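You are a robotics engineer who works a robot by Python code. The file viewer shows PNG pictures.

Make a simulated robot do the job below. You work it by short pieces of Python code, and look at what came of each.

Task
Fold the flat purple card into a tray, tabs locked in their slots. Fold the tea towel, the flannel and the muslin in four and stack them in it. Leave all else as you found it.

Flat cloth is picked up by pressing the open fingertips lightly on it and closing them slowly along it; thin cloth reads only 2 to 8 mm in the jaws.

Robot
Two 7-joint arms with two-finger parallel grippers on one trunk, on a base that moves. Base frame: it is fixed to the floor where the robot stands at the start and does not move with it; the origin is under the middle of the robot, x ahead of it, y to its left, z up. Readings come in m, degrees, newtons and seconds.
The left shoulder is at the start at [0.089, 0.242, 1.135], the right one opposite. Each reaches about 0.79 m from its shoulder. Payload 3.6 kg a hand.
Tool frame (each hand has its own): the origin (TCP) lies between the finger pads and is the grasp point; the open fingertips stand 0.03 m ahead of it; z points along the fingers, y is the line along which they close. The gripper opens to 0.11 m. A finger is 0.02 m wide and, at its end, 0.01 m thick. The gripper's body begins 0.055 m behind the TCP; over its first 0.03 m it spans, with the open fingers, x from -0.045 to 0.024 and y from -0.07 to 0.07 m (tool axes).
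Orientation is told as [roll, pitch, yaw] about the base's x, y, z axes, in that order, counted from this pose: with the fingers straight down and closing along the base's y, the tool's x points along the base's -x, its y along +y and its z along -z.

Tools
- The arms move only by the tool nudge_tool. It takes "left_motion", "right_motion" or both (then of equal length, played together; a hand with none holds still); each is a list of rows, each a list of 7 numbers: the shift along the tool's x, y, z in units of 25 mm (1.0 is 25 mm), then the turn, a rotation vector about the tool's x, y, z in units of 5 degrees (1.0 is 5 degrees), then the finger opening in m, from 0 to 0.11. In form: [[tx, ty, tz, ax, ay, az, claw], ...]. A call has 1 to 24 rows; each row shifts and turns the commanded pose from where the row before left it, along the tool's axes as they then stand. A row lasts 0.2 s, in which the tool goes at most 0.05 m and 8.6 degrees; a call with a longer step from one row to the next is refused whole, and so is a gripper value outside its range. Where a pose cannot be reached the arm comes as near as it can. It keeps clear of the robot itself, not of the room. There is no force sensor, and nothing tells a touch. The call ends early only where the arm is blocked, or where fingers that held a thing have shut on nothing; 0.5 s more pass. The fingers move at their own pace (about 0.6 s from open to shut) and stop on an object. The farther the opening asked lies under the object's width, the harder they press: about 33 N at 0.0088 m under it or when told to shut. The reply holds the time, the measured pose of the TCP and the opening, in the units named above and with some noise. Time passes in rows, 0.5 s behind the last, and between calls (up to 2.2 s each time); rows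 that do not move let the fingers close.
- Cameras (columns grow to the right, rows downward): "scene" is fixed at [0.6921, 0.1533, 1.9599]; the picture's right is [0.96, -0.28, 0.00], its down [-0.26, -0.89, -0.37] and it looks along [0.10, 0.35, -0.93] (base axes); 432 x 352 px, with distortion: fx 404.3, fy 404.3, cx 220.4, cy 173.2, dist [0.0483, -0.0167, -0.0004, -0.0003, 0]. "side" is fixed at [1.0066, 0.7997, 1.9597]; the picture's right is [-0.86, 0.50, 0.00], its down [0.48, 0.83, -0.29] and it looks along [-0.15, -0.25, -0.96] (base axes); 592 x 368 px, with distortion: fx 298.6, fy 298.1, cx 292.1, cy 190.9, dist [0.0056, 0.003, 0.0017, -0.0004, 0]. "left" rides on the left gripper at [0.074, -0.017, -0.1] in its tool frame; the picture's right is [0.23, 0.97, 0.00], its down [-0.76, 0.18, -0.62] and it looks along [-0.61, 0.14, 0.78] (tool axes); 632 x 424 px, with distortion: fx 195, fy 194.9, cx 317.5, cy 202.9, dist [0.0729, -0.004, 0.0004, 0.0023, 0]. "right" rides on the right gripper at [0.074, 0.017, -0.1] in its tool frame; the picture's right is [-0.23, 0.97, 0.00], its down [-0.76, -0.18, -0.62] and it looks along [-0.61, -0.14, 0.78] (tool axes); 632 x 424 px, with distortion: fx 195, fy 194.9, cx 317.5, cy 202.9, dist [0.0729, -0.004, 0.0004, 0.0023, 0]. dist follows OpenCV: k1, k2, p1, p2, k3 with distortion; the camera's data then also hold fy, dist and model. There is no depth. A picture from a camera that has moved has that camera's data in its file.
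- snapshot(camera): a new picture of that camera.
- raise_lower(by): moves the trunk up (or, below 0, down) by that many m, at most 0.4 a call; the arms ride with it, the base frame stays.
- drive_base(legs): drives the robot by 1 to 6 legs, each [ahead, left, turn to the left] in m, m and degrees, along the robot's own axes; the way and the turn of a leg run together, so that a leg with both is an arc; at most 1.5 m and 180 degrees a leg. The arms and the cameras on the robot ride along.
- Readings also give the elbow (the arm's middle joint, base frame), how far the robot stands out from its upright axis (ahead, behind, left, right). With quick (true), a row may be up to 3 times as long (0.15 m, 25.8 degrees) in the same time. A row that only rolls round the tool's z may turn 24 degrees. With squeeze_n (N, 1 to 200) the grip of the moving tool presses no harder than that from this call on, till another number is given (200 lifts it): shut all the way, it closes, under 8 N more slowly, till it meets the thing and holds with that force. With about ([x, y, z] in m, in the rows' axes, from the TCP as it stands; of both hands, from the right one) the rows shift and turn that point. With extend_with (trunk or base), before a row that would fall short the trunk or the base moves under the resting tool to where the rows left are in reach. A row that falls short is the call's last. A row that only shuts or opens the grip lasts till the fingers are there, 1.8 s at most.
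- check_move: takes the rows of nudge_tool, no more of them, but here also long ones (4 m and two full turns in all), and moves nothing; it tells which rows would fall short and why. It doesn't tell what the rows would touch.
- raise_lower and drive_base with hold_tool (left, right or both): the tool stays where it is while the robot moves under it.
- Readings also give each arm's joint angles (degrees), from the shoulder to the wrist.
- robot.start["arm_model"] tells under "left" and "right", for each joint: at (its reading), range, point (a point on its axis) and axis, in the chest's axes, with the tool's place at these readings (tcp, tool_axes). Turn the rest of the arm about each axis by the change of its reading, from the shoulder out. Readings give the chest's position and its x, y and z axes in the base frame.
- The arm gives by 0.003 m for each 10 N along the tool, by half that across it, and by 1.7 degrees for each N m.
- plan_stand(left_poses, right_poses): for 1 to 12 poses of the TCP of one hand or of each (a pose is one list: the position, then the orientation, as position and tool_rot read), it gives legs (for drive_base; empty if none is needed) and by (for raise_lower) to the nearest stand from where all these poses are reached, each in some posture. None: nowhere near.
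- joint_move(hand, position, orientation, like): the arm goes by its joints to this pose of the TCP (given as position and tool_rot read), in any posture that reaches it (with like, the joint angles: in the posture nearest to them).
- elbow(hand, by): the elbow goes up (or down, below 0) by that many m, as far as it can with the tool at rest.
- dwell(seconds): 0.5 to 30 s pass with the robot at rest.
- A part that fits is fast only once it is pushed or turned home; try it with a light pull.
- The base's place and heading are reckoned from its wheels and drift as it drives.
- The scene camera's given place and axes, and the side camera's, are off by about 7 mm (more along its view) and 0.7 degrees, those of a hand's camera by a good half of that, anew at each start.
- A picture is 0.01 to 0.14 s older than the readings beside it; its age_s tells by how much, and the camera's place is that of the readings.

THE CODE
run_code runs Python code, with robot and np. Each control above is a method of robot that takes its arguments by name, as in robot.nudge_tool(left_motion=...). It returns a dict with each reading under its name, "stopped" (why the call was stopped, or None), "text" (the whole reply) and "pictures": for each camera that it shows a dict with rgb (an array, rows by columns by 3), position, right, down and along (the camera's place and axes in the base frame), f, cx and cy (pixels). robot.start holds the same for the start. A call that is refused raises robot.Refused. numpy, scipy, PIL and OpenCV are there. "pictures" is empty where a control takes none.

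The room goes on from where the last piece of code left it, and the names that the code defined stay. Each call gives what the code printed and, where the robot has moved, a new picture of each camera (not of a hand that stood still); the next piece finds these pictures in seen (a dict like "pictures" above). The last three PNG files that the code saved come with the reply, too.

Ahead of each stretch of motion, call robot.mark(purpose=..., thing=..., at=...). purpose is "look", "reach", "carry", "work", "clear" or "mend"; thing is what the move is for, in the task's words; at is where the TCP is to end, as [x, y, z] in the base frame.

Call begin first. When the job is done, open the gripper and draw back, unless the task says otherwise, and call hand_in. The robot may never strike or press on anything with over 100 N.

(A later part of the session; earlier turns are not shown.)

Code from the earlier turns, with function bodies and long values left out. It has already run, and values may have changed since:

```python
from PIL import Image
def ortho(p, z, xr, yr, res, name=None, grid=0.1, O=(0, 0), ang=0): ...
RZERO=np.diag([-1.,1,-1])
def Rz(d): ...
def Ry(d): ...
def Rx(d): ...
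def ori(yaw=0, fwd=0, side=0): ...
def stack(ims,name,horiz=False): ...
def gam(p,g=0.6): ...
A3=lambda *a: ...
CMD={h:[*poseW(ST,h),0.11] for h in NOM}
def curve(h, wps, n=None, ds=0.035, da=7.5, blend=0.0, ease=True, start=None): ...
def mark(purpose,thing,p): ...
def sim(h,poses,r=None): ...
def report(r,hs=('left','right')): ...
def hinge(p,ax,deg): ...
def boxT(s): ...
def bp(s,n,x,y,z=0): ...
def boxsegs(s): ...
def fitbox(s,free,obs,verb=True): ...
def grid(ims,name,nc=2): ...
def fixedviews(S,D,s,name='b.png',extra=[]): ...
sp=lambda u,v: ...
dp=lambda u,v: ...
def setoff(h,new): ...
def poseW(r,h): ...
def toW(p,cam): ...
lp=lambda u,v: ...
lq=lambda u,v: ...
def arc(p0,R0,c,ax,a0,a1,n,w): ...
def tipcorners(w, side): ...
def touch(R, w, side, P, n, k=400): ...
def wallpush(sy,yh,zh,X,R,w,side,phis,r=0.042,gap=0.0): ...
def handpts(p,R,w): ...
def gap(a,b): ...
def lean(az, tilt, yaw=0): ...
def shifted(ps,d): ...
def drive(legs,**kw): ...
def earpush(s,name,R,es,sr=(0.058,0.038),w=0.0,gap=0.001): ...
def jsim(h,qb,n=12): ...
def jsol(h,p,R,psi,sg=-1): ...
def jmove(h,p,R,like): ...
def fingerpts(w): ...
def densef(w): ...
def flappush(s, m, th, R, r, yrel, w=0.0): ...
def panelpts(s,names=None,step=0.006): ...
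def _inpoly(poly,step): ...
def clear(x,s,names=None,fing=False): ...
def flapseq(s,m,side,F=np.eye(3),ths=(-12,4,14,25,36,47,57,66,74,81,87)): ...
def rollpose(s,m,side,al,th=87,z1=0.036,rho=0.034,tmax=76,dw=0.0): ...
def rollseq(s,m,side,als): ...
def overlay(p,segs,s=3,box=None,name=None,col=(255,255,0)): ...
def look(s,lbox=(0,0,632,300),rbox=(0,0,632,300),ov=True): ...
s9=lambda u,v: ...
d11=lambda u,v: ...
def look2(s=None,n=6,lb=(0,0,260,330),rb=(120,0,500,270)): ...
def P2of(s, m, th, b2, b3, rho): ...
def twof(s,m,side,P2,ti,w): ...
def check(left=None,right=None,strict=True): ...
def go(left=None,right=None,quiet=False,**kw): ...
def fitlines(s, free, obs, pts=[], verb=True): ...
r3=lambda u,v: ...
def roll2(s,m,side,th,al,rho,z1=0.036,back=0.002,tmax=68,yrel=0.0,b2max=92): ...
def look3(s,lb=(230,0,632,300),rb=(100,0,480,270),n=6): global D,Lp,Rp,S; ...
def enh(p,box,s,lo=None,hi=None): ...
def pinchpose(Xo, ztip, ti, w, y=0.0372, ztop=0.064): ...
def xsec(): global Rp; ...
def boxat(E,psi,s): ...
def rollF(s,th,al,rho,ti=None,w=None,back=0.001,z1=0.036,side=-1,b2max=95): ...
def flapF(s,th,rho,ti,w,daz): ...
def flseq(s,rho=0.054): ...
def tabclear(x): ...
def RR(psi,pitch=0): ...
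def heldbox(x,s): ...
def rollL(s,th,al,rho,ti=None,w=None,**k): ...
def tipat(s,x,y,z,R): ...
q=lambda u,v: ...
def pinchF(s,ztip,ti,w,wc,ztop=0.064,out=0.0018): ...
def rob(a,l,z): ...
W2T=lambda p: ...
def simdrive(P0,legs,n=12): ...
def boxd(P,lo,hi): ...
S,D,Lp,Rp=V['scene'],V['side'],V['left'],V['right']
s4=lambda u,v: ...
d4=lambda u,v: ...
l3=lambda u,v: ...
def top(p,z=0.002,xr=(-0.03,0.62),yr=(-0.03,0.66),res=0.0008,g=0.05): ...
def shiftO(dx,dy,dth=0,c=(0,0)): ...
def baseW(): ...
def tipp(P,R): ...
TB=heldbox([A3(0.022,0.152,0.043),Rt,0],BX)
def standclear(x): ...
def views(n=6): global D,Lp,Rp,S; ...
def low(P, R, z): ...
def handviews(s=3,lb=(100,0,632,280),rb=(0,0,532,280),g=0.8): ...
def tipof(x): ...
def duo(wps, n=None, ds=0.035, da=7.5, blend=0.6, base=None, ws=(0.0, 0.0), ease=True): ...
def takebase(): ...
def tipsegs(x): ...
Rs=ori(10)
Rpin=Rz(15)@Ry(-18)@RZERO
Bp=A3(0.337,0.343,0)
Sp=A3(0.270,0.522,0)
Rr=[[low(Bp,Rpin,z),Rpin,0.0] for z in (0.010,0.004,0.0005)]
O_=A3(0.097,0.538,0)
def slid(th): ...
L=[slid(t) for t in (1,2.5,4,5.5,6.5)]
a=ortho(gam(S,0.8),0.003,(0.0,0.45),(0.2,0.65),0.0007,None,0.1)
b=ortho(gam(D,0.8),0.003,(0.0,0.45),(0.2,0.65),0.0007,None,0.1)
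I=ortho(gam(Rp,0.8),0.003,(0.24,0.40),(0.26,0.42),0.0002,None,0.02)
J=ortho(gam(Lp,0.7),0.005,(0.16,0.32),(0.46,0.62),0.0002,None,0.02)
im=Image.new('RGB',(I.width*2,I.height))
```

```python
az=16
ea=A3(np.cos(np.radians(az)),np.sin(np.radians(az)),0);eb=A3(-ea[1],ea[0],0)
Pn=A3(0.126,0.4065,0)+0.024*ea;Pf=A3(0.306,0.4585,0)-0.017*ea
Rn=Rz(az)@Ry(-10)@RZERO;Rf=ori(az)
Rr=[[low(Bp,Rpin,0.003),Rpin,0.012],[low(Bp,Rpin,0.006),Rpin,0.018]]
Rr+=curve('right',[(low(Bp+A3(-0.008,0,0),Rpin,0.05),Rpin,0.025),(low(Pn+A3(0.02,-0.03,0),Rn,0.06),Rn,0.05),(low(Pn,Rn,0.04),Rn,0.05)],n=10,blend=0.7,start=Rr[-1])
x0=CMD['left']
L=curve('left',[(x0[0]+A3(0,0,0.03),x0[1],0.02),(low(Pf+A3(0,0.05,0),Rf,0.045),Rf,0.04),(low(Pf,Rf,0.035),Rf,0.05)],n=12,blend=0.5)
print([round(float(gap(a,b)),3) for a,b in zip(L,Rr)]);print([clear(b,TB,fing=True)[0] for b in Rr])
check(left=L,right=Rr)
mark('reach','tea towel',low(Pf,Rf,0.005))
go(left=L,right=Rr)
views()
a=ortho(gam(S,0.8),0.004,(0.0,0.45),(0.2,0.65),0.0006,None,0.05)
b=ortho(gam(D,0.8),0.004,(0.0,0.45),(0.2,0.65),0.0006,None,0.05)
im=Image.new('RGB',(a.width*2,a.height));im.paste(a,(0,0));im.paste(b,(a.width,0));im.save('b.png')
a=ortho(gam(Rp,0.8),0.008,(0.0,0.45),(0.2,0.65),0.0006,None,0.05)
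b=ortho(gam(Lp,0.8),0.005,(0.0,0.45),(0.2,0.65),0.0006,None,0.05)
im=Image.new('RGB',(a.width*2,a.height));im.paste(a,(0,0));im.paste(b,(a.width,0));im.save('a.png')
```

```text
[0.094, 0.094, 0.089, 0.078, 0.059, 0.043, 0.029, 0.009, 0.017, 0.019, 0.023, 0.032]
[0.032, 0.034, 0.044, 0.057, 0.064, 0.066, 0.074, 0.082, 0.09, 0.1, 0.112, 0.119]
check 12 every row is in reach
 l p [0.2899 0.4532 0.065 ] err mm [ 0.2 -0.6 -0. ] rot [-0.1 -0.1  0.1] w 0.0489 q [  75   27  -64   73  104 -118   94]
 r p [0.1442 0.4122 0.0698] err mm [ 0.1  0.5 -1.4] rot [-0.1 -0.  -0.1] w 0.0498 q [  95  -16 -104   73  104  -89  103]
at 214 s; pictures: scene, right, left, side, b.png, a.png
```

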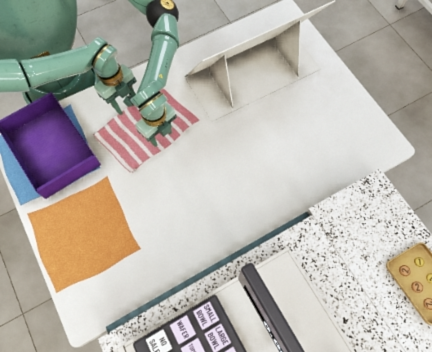

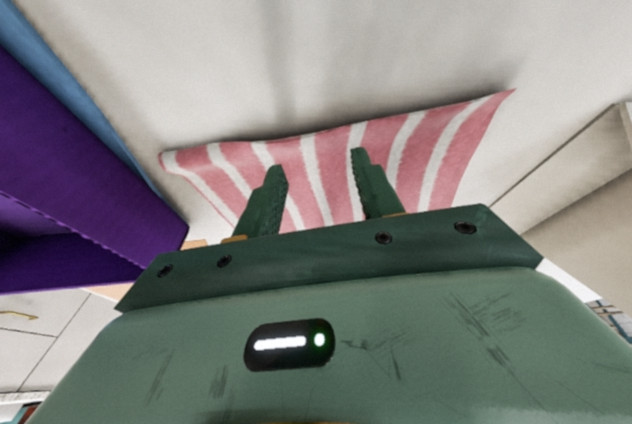

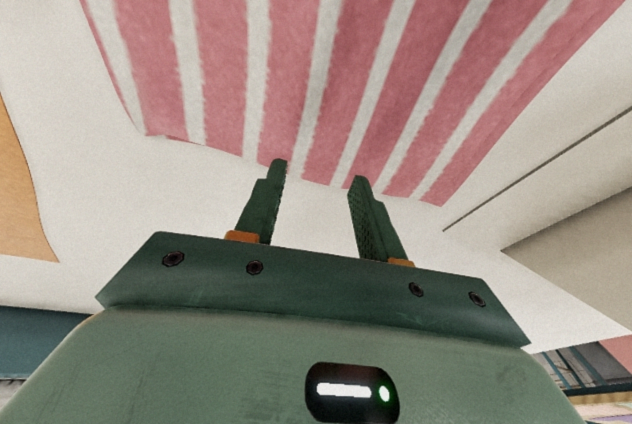

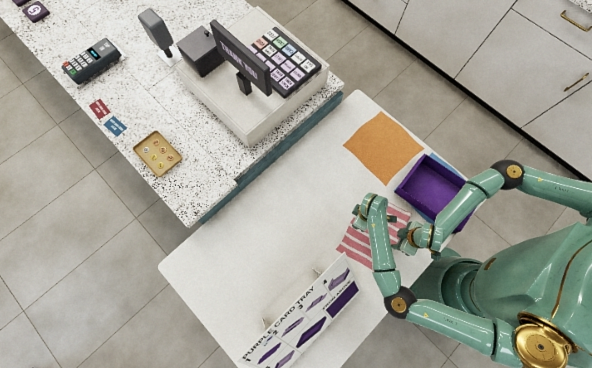

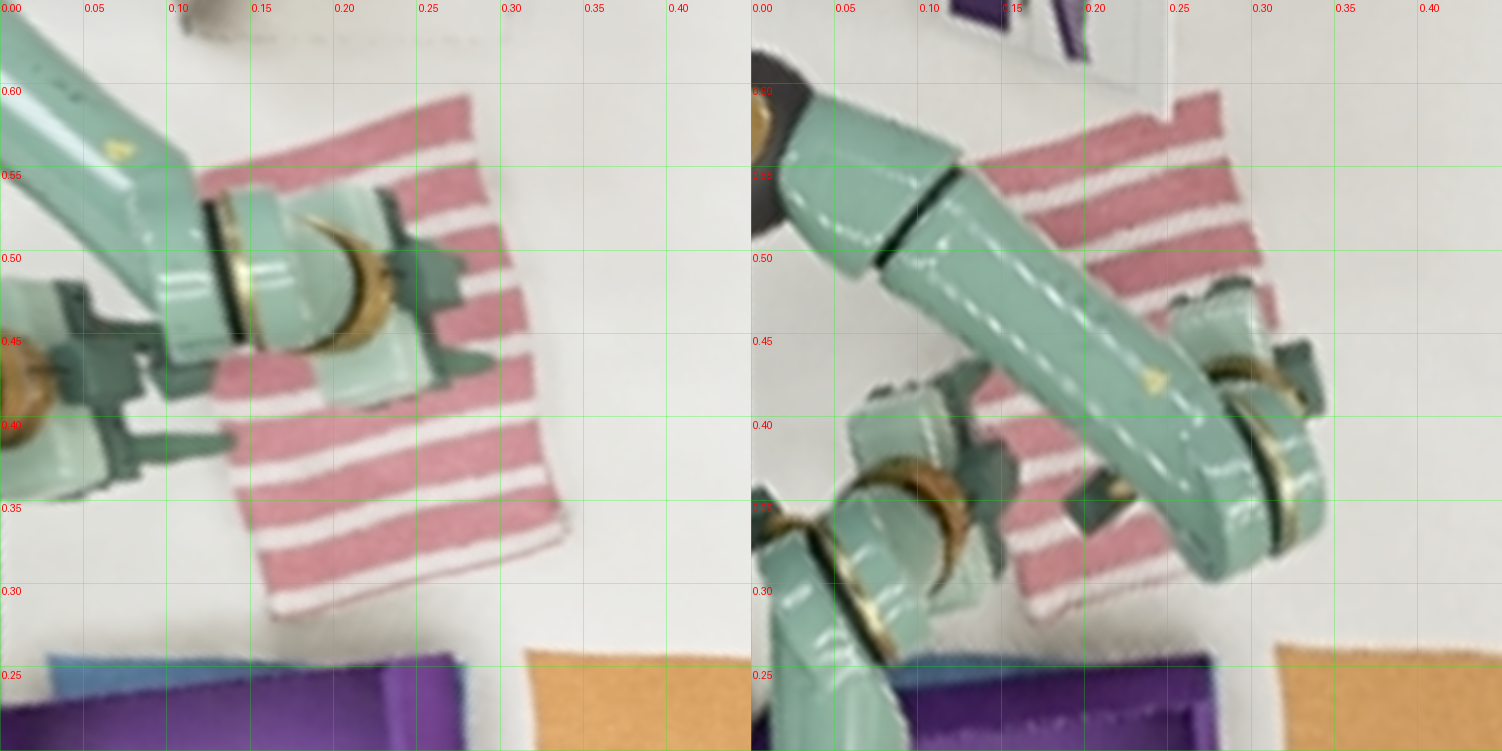

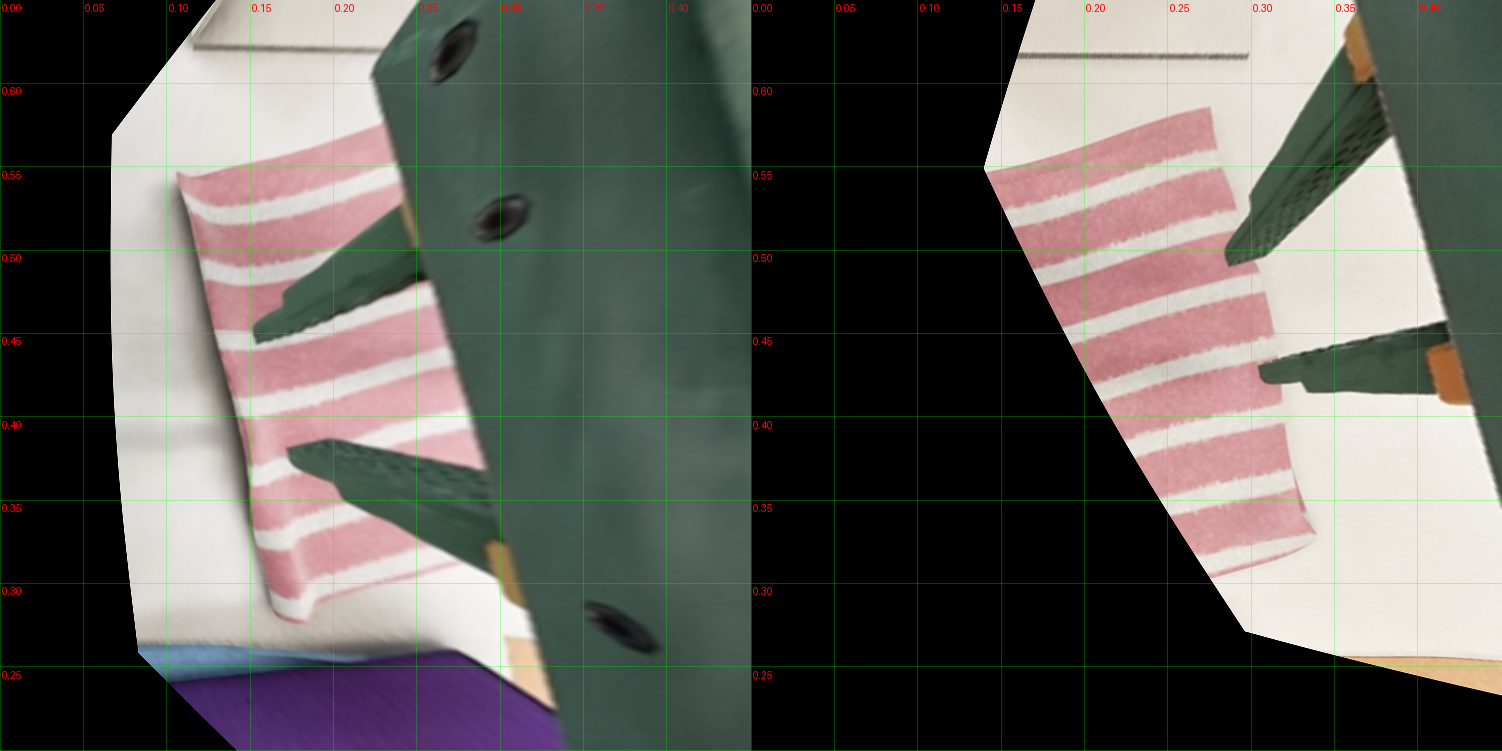

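```python
Pn=A3(0.154,0.4195,0);Pf=A3(0.296,0.452,0)
Rn=Rz(15)@Ry(-12)@RZERO;Rf=ori(14)
L=[[low(Pf,Rf,z),Rf,0.05] for z in (0.025,0.012,0.006,0.004)]
Rr=[[low(Pn,Rn,z),Rn,0.05] for z in (0.028,0.014,0.006,0.002)]
print([round(float(gap(a,b)),3) for a,b in zip(L,Rr)])
assert min(gap(a,b) for a,b in zip(L,Rr))>0.02
go(left=L,right=Rr)
views()
stack([overlay(gam(Lp,0.8),[],3,(60,40,560,260)),overlay(gam(Rp,0.8),[],3,(80,40,580,260))],'d.png')
```

```text
[0.033, 0.033, 0.034, 0.034]
 l p [0.2961 0.4508 0.0358] err mm [ 0.1 -1.2  1.8] rot [-0.4 -0.2  0.1] w 0.0486 q [  73   25  -64   68   99 -113   87]
 r p [0.149  0.4185 0.0359] err mm [1.  0.6 2.6] rot [-0.3  0.   0.1] w 0.0498 q [  90  -18 -106   68   99  -85  102]
at 215 s; pictures: scene, right, left, side, d.png
```

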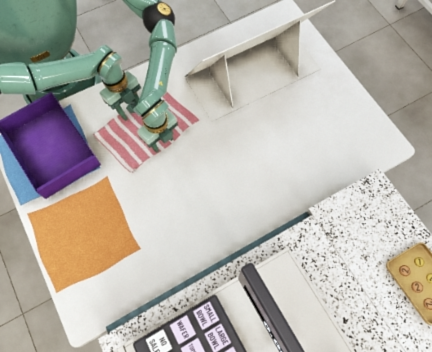

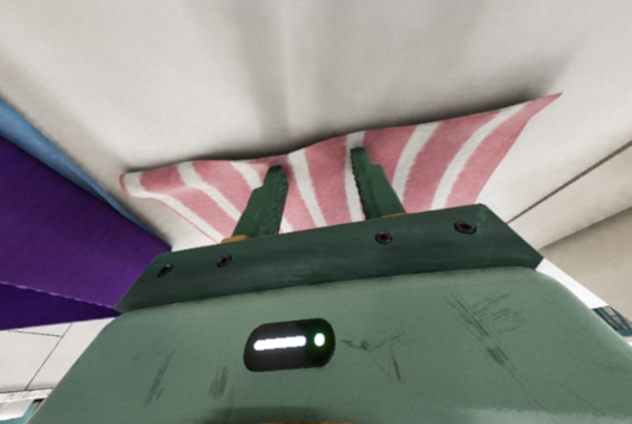

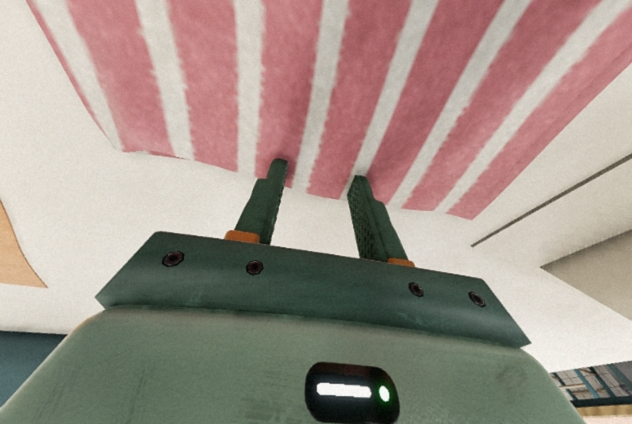

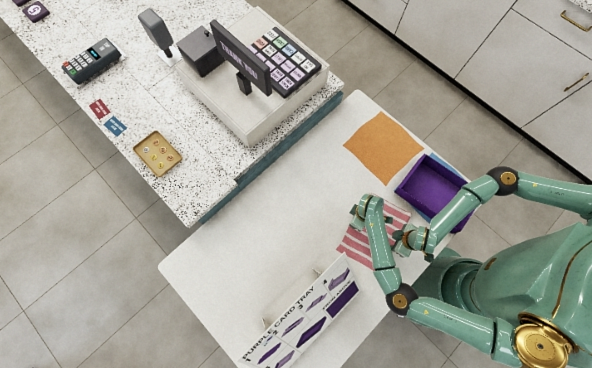

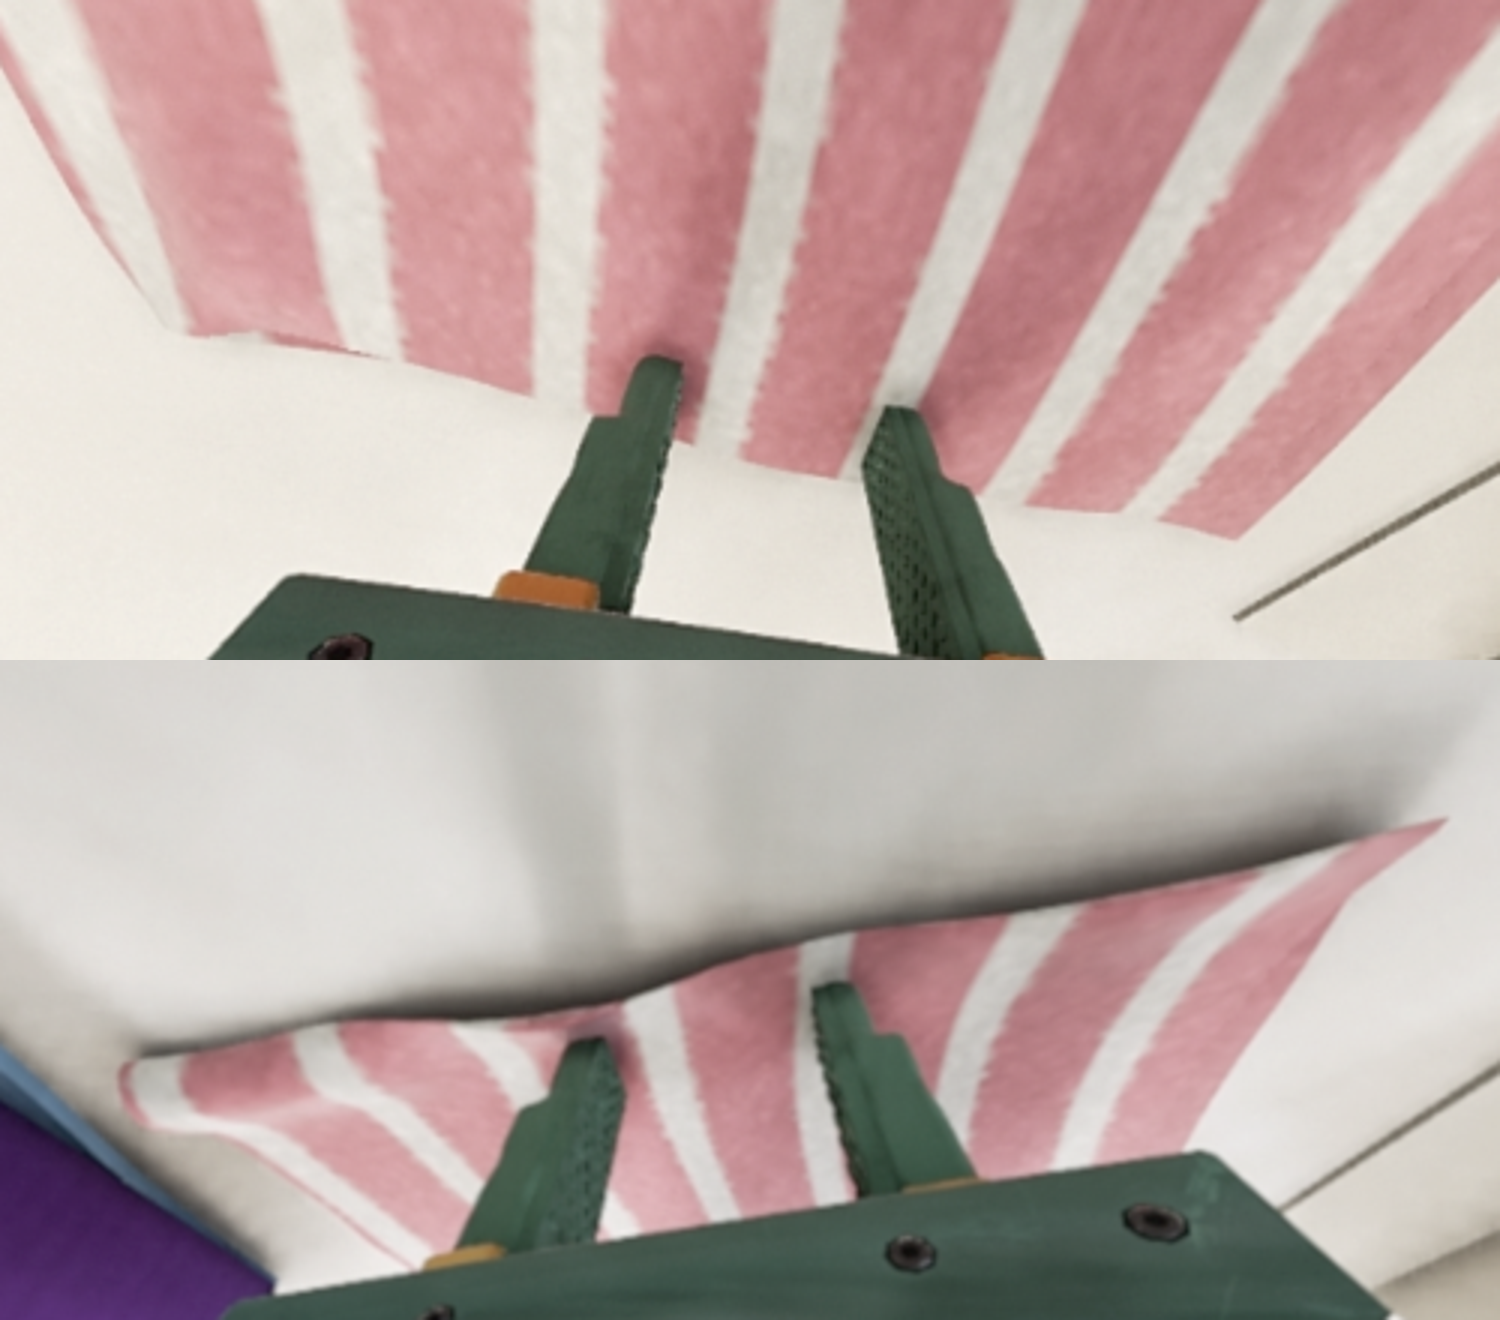

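```python
mark('work','tea towel',low(Pf,Rf,0.004))
ws=(0.045,0.039,0.033,0.027,0.021,0.015,0.008,0.0,0.0)
L=[[low(Pf,Rf,0.004),Rf,w] for w in ws]
Rr=[[low(Pn,Rn,0.0032),Rn,w] for w in ws]
go(left=L,right=Rr)
views()
stack([overlay(gam(Lp,0.8),[],3,(60,40,560,260)),overlay(gam(Rp,0.8),[],3,(80,40,580,260))],'d.png')
```

```text
l p [0.2961 0.4512 0.0358] err mm [ 0.1 -0.8  1.8] rot [-0.2  0.4  0. ] w 0.0102 q [  73   25  -64   67  100 -114   86]
 r p [0.1486 0.4188 0.0362] err mm [0.6 1.  1.7] rot [ 0.  -0.4 -0. ] w 0.0087 q [  91  -18 -106   69   98  -85  103]
at 218 s; pictures: scene, right, left, side, d.png
```

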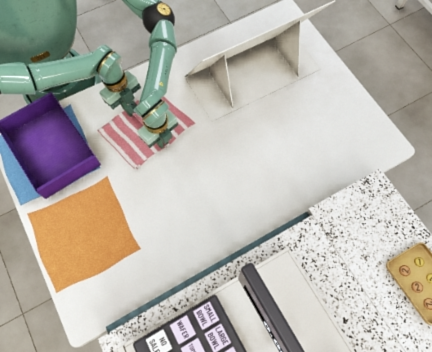

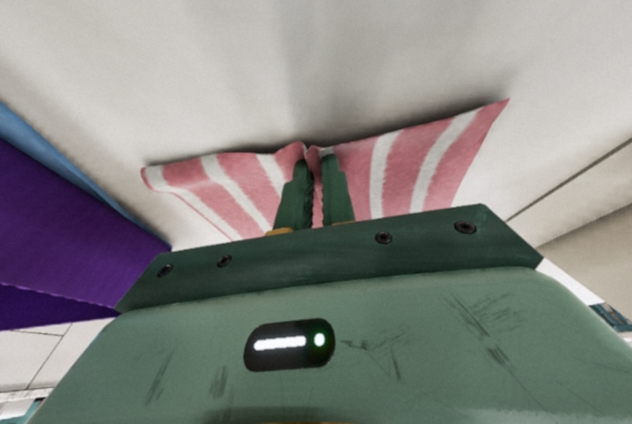

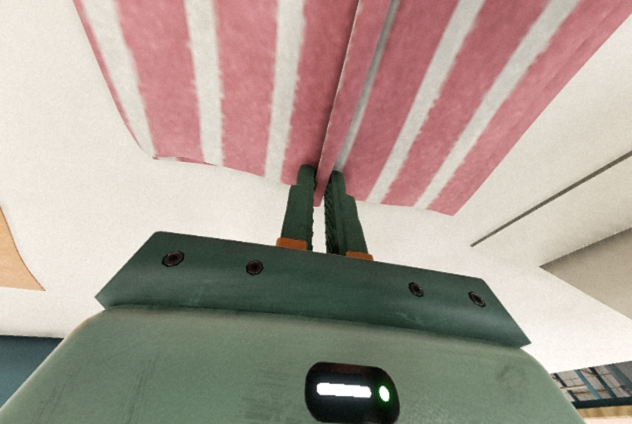

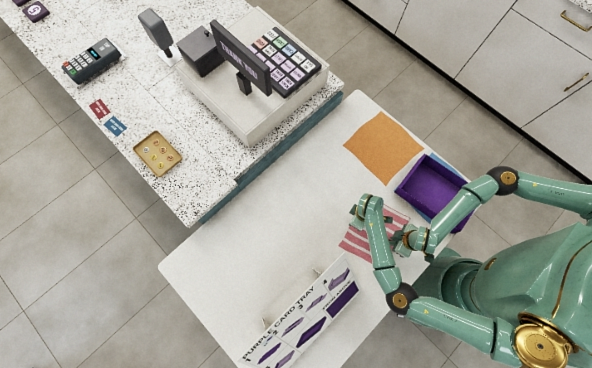

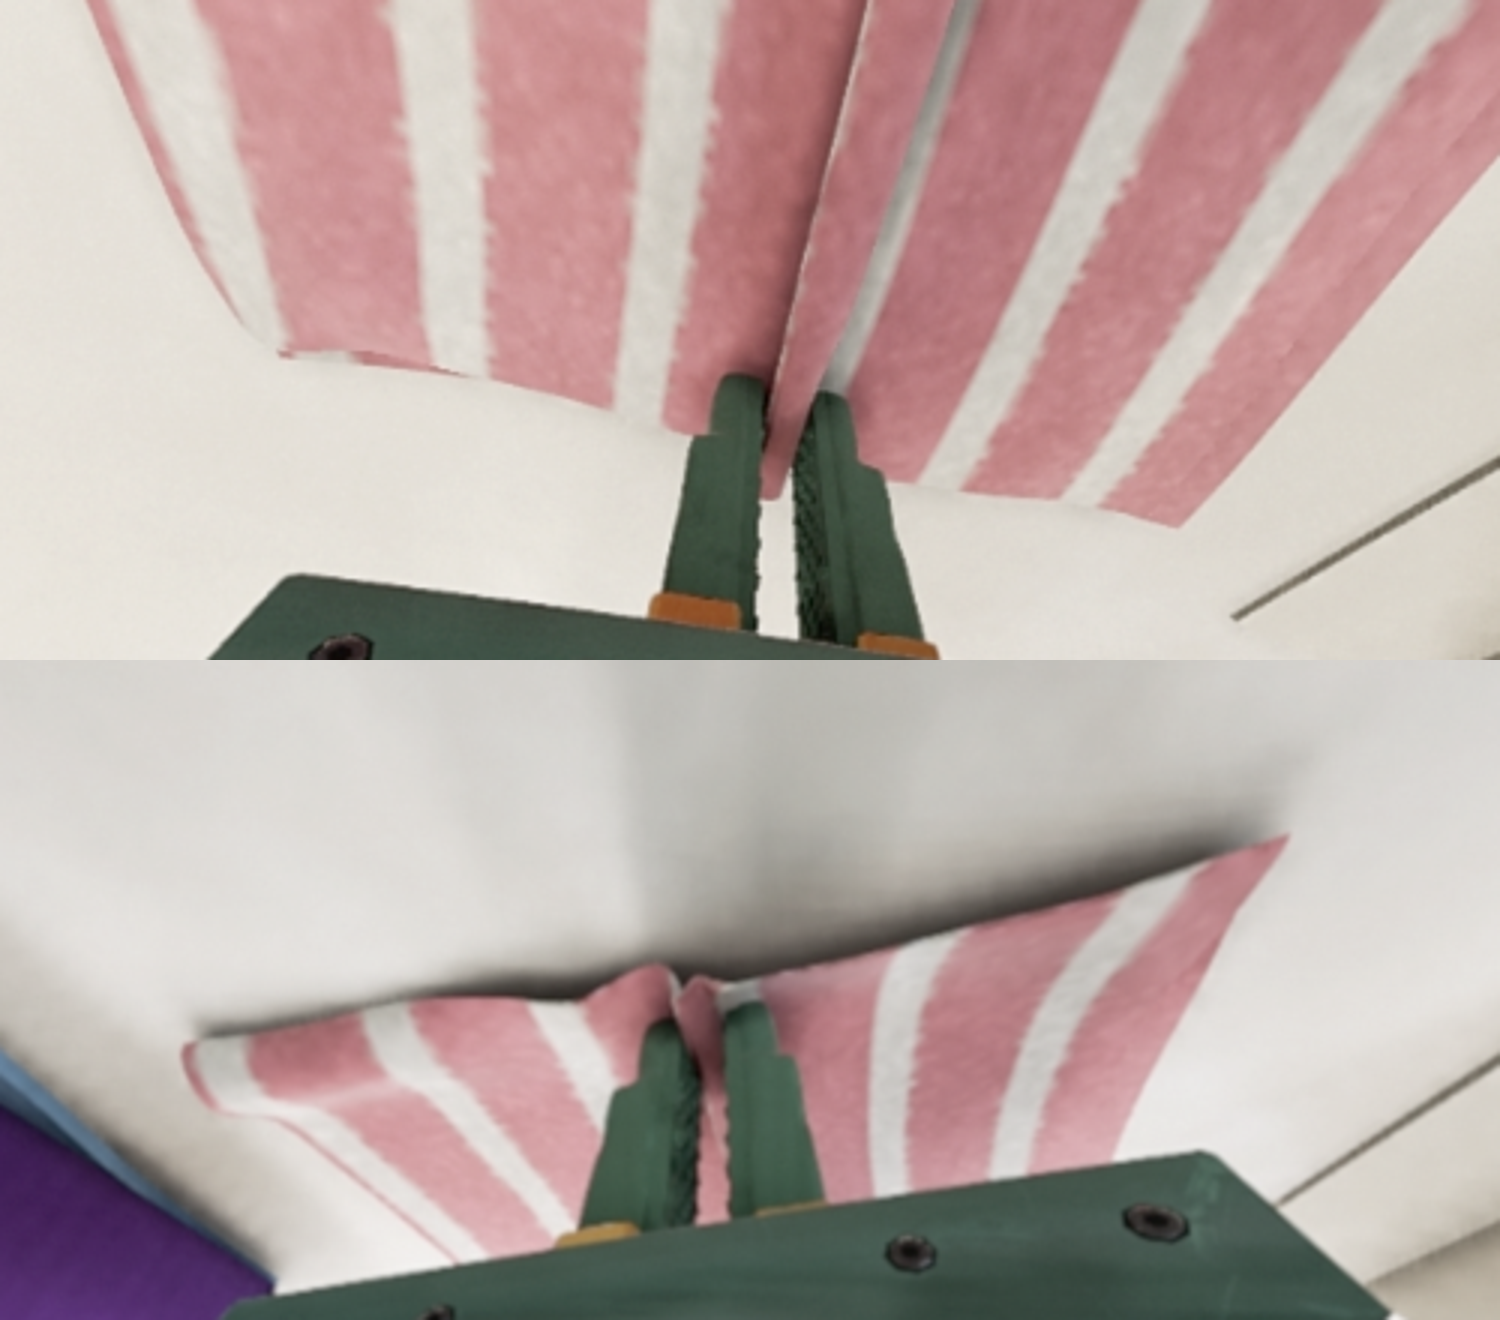

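```python
print(TB)
sg=boxsegs(TB)
stack([overlay(gam(S,0.8),sg,5,(0,85,160,215)),overlay(gam(D,0.8),sg,7,(380,135,500,250))],'a.png')
B2=takebase();print(B2[0],B2[2])
tyaw=6;TC=A3(0.148,0.149,0)
def tp(da,db,z):return TC+Rz(tyaw)@A3(da,db,0)+A3(0,0,z)
Q0=Rz(tyaw-12.9)
def QT(t):return Rz(tyaw)@Rx(t)@Rz(-12.9)
m0=(B2[0]+B2[2])/2
for nm,wp in [('L->R',[(tp(0.003,0.062,0.20),QT(0)),(tp(0.003,0.062,0.13),QT(0)),(tp(0.003,-0.04,0.025),QT(5))]),('R->L',[(tp(0.003,-0.066,0.20),QT(-5)),(tp(0.003,-0.066,0.13),QT(-8)),(tp(0.003,0.04,0.025),QT(-8))])]:
    L,Rr=duo([(m0+A3(0,0,0.17),np.eye(3))]+wp,base=B2,ds=0.045)
    print(nm,len(L),[min(clear(x,TB,fing=True)[0] for x in (a,b)) for a,b in zip(L,Rr)][-6:])
    check(left=L,right=Rr,strict=False)
```

```text
{'x': 0.148, 'y': 0.149, 'z': 0.007, 'yaw': 6, 'wL': 89, 'eLN': 90, 'wR': 89, 'eRN': 90, 'eRF': 90, 'oN': 90, 'sN': 90, 'iN': 90, 'pitch': np.float64(0.0), 'roll': np.float64(0.0), 'oF': 90, 'eLF': 90, 'sF': 90, 'iF': 90}
[0.296 0.452 0.   ] [0.154  0.4195 0.    ]
L->R 15 [0.113, 0.074, 0.054, 0.041, 0.031, 0.015]
check 15 left hand would fall short: row 15 (row 15: joint 2 at its end (1 is at the shoulder); short by 0.018 m and 1.0 degrees; the last pose is in reach with the trunk moved by -0.15 m; with extend_with the robot looks for a place from which the rows are in reach)
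R->L 18 [0.109, 0.07, 0.052, 0.041, 0.03, 0.015]
check 18 every row is in reach
at 218 s; pictures: scene, side, a.png
```

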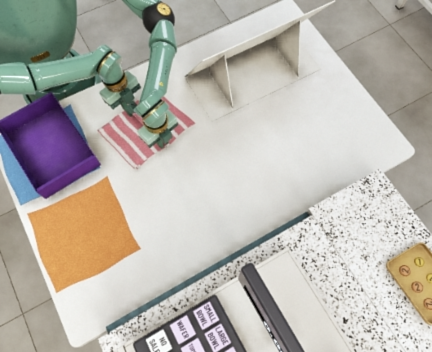

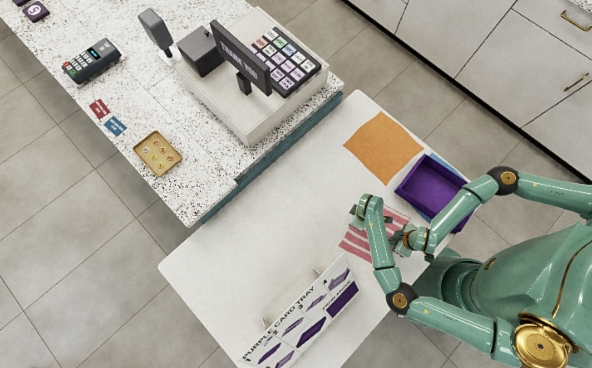

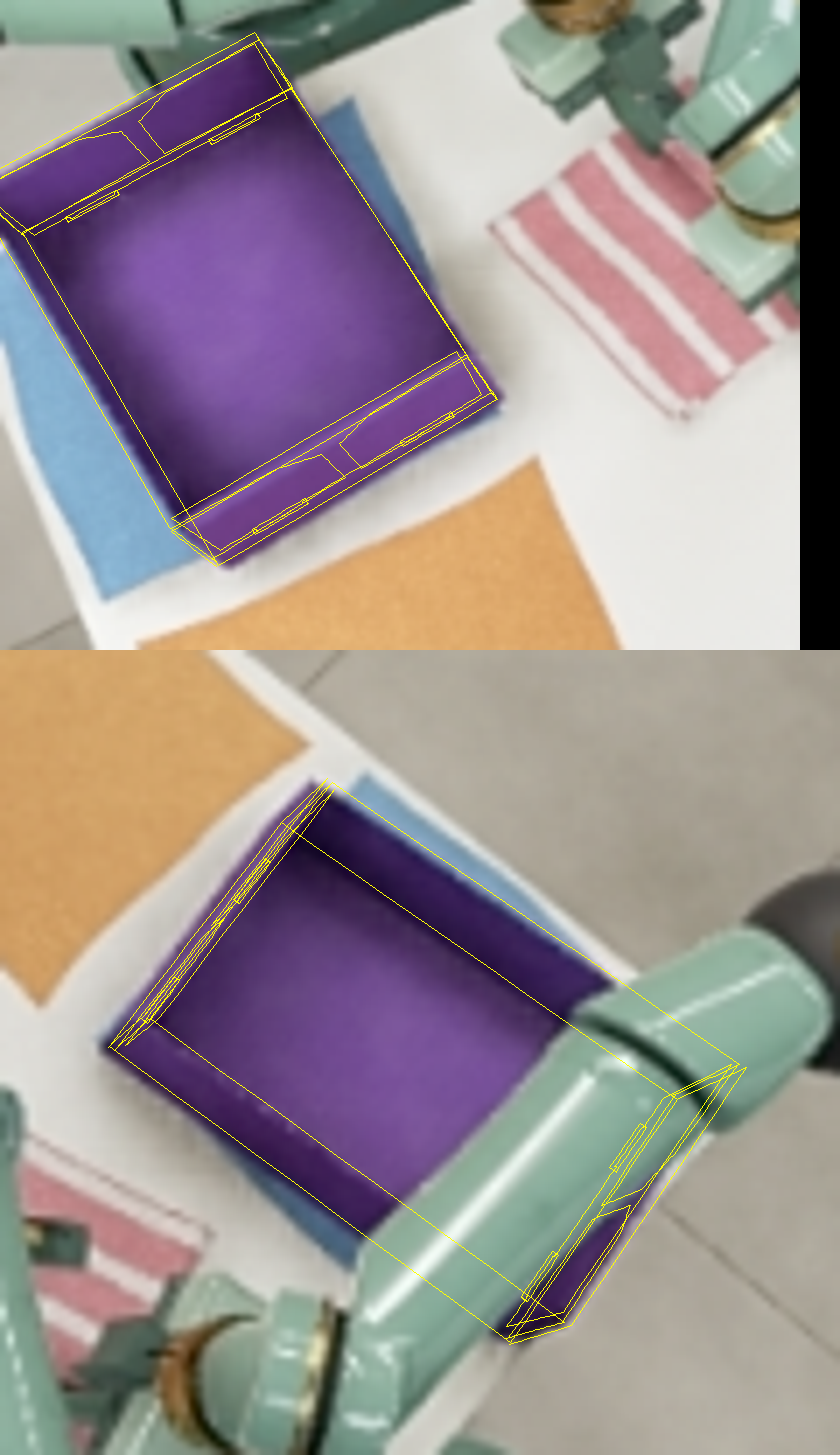

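```python
TB['x']=0.152;TB['y']=0.150;TC=A3(0.152,0.150,0)
wp=[(m0+A3(0,0,0.10),np.eye(3)),(m0+A3(0,-0.015,0.17),np.eye(3)),(m0+A3(-0.015,-0.09,0.205),Rz(-2)),(tp(0.003,0.03,0.205),QT(-3)),(tp(0.003,-0.055,0.175),QT(-6))]
L,Rr=duo(wp,base=B2,ds=0.03,blend=0.8)
print(len(L))
check(left=L,right=Rr)
mark('carry','tea towel',L[-1][0])
go(left=L,right=Rr)
views()
stack([overlay(gam(Lp,0.8),[],2),overlay(gam(Rp,0.8),[],2)],'d.png')
stack([overlay(gam(S,0.8),[],5,(0,55,180,215)),overlay(gam(D,0.8),[],7,(380,135,500,250))],'a.png')
```

```text
19
check 19 every row is in reach
 l p [0.2323 0.1053 0.2056] err mm [-0.6 -1.   0.8] rot [-0.2  0.5 -0.1] w 0.0102 q [  97  -20  -71   44  116 -119  109]
 r p [0.0833 0.0913 0.2045] err mm [1.5 1.1 0.3] rot [-0.1 -0.3  0.2] w 0.0069 q [ 121   42 -104  139  120 -102  119]
at 225 s; pictures: scene, right, left, side, d.png, a.png
```

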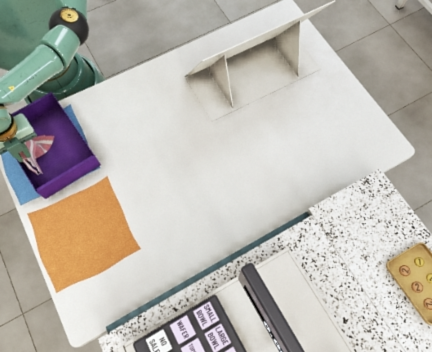

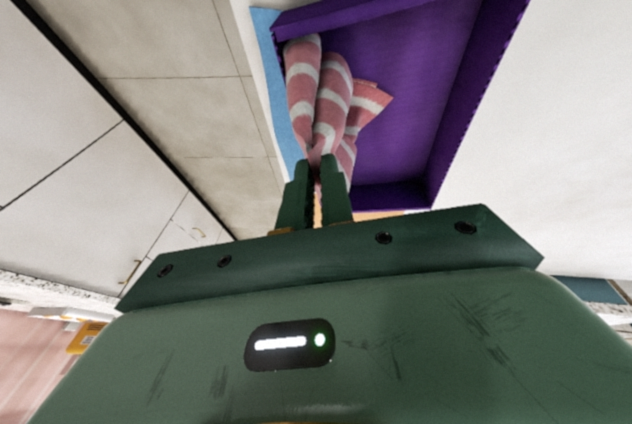

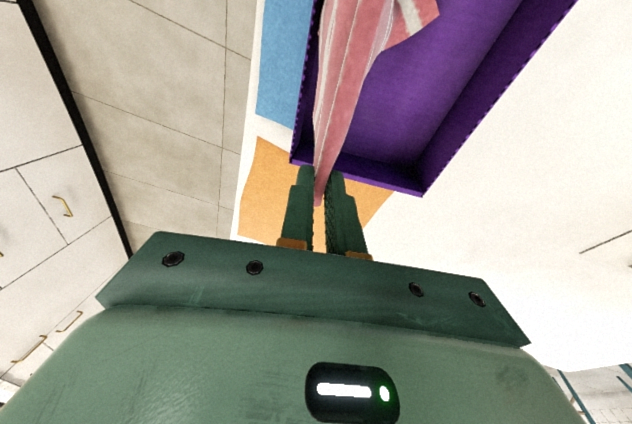

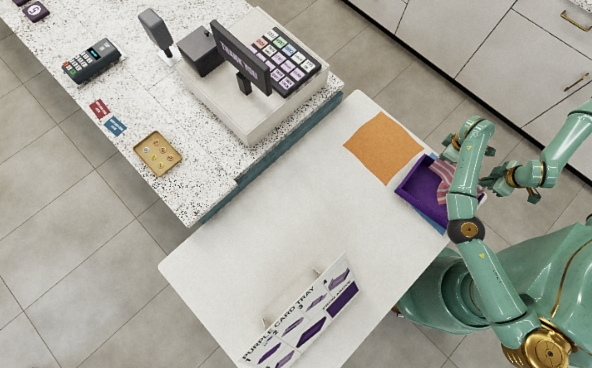

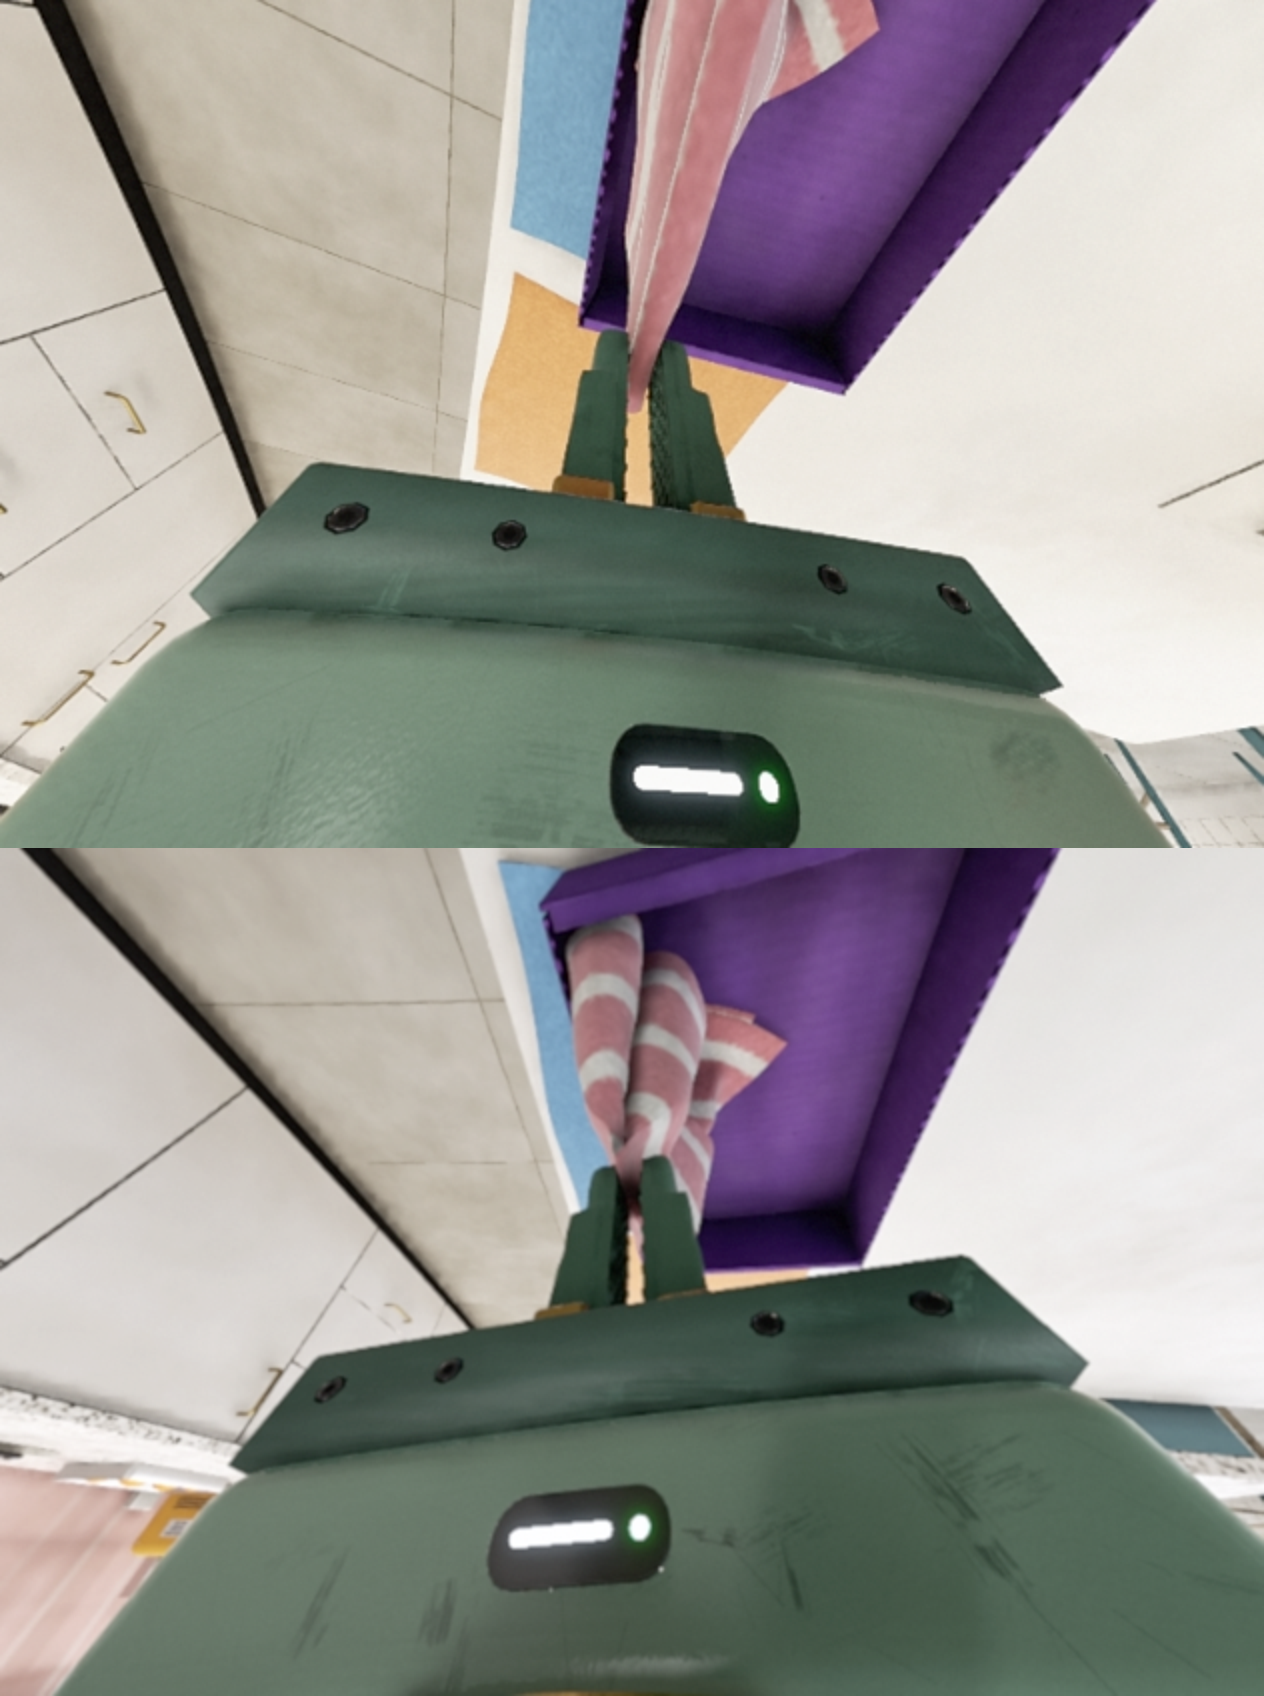

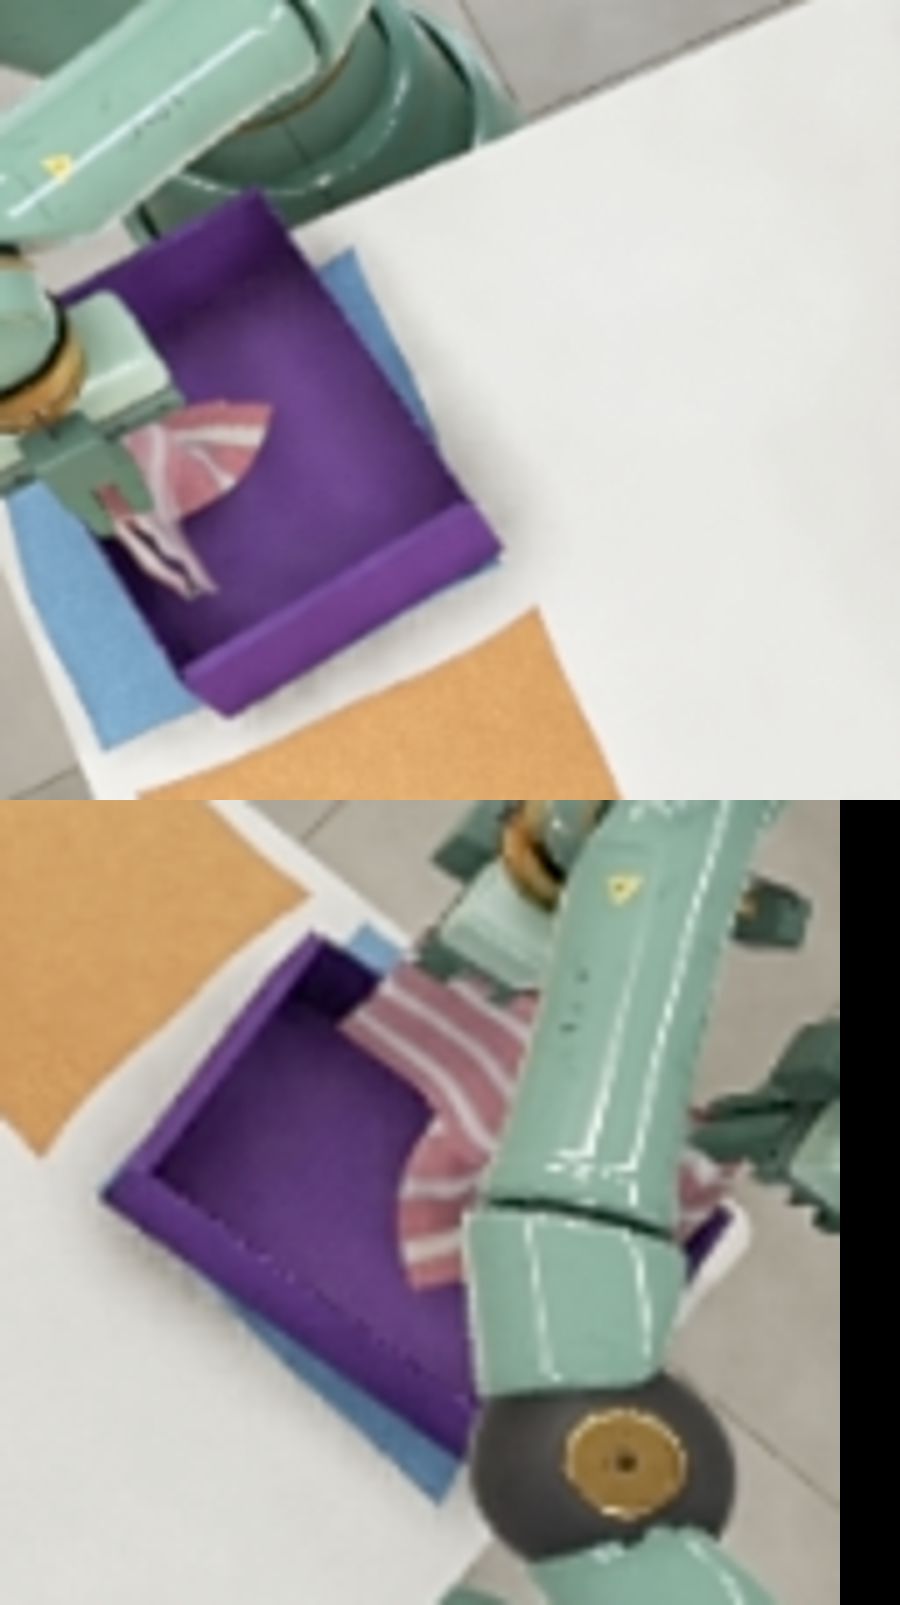

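```python
views(12)
def row(ims,name):
    W=sum(i.width for i in ims);Hh=max(i.height for i in ims);im=Image.new('RGB',(W,Hh));x=0
    for i in ims:im.paste(i,(x,0));x+=i.width
    im.save(name)
row([overlay(gam(Lp,0.8),[],4.5,(280,0,460,220)),overlay(gam(Rp,0.8),[],5,(265,10,415,200))],'a.png')
row([overlay(gam(S,0.8),[],14,(5,120,65,185)),overlay(gam(D,0.8),[],14,(420,150,495,215))],'b.png')
```

```text
at 225 s; pictures: a.png, b.png
```

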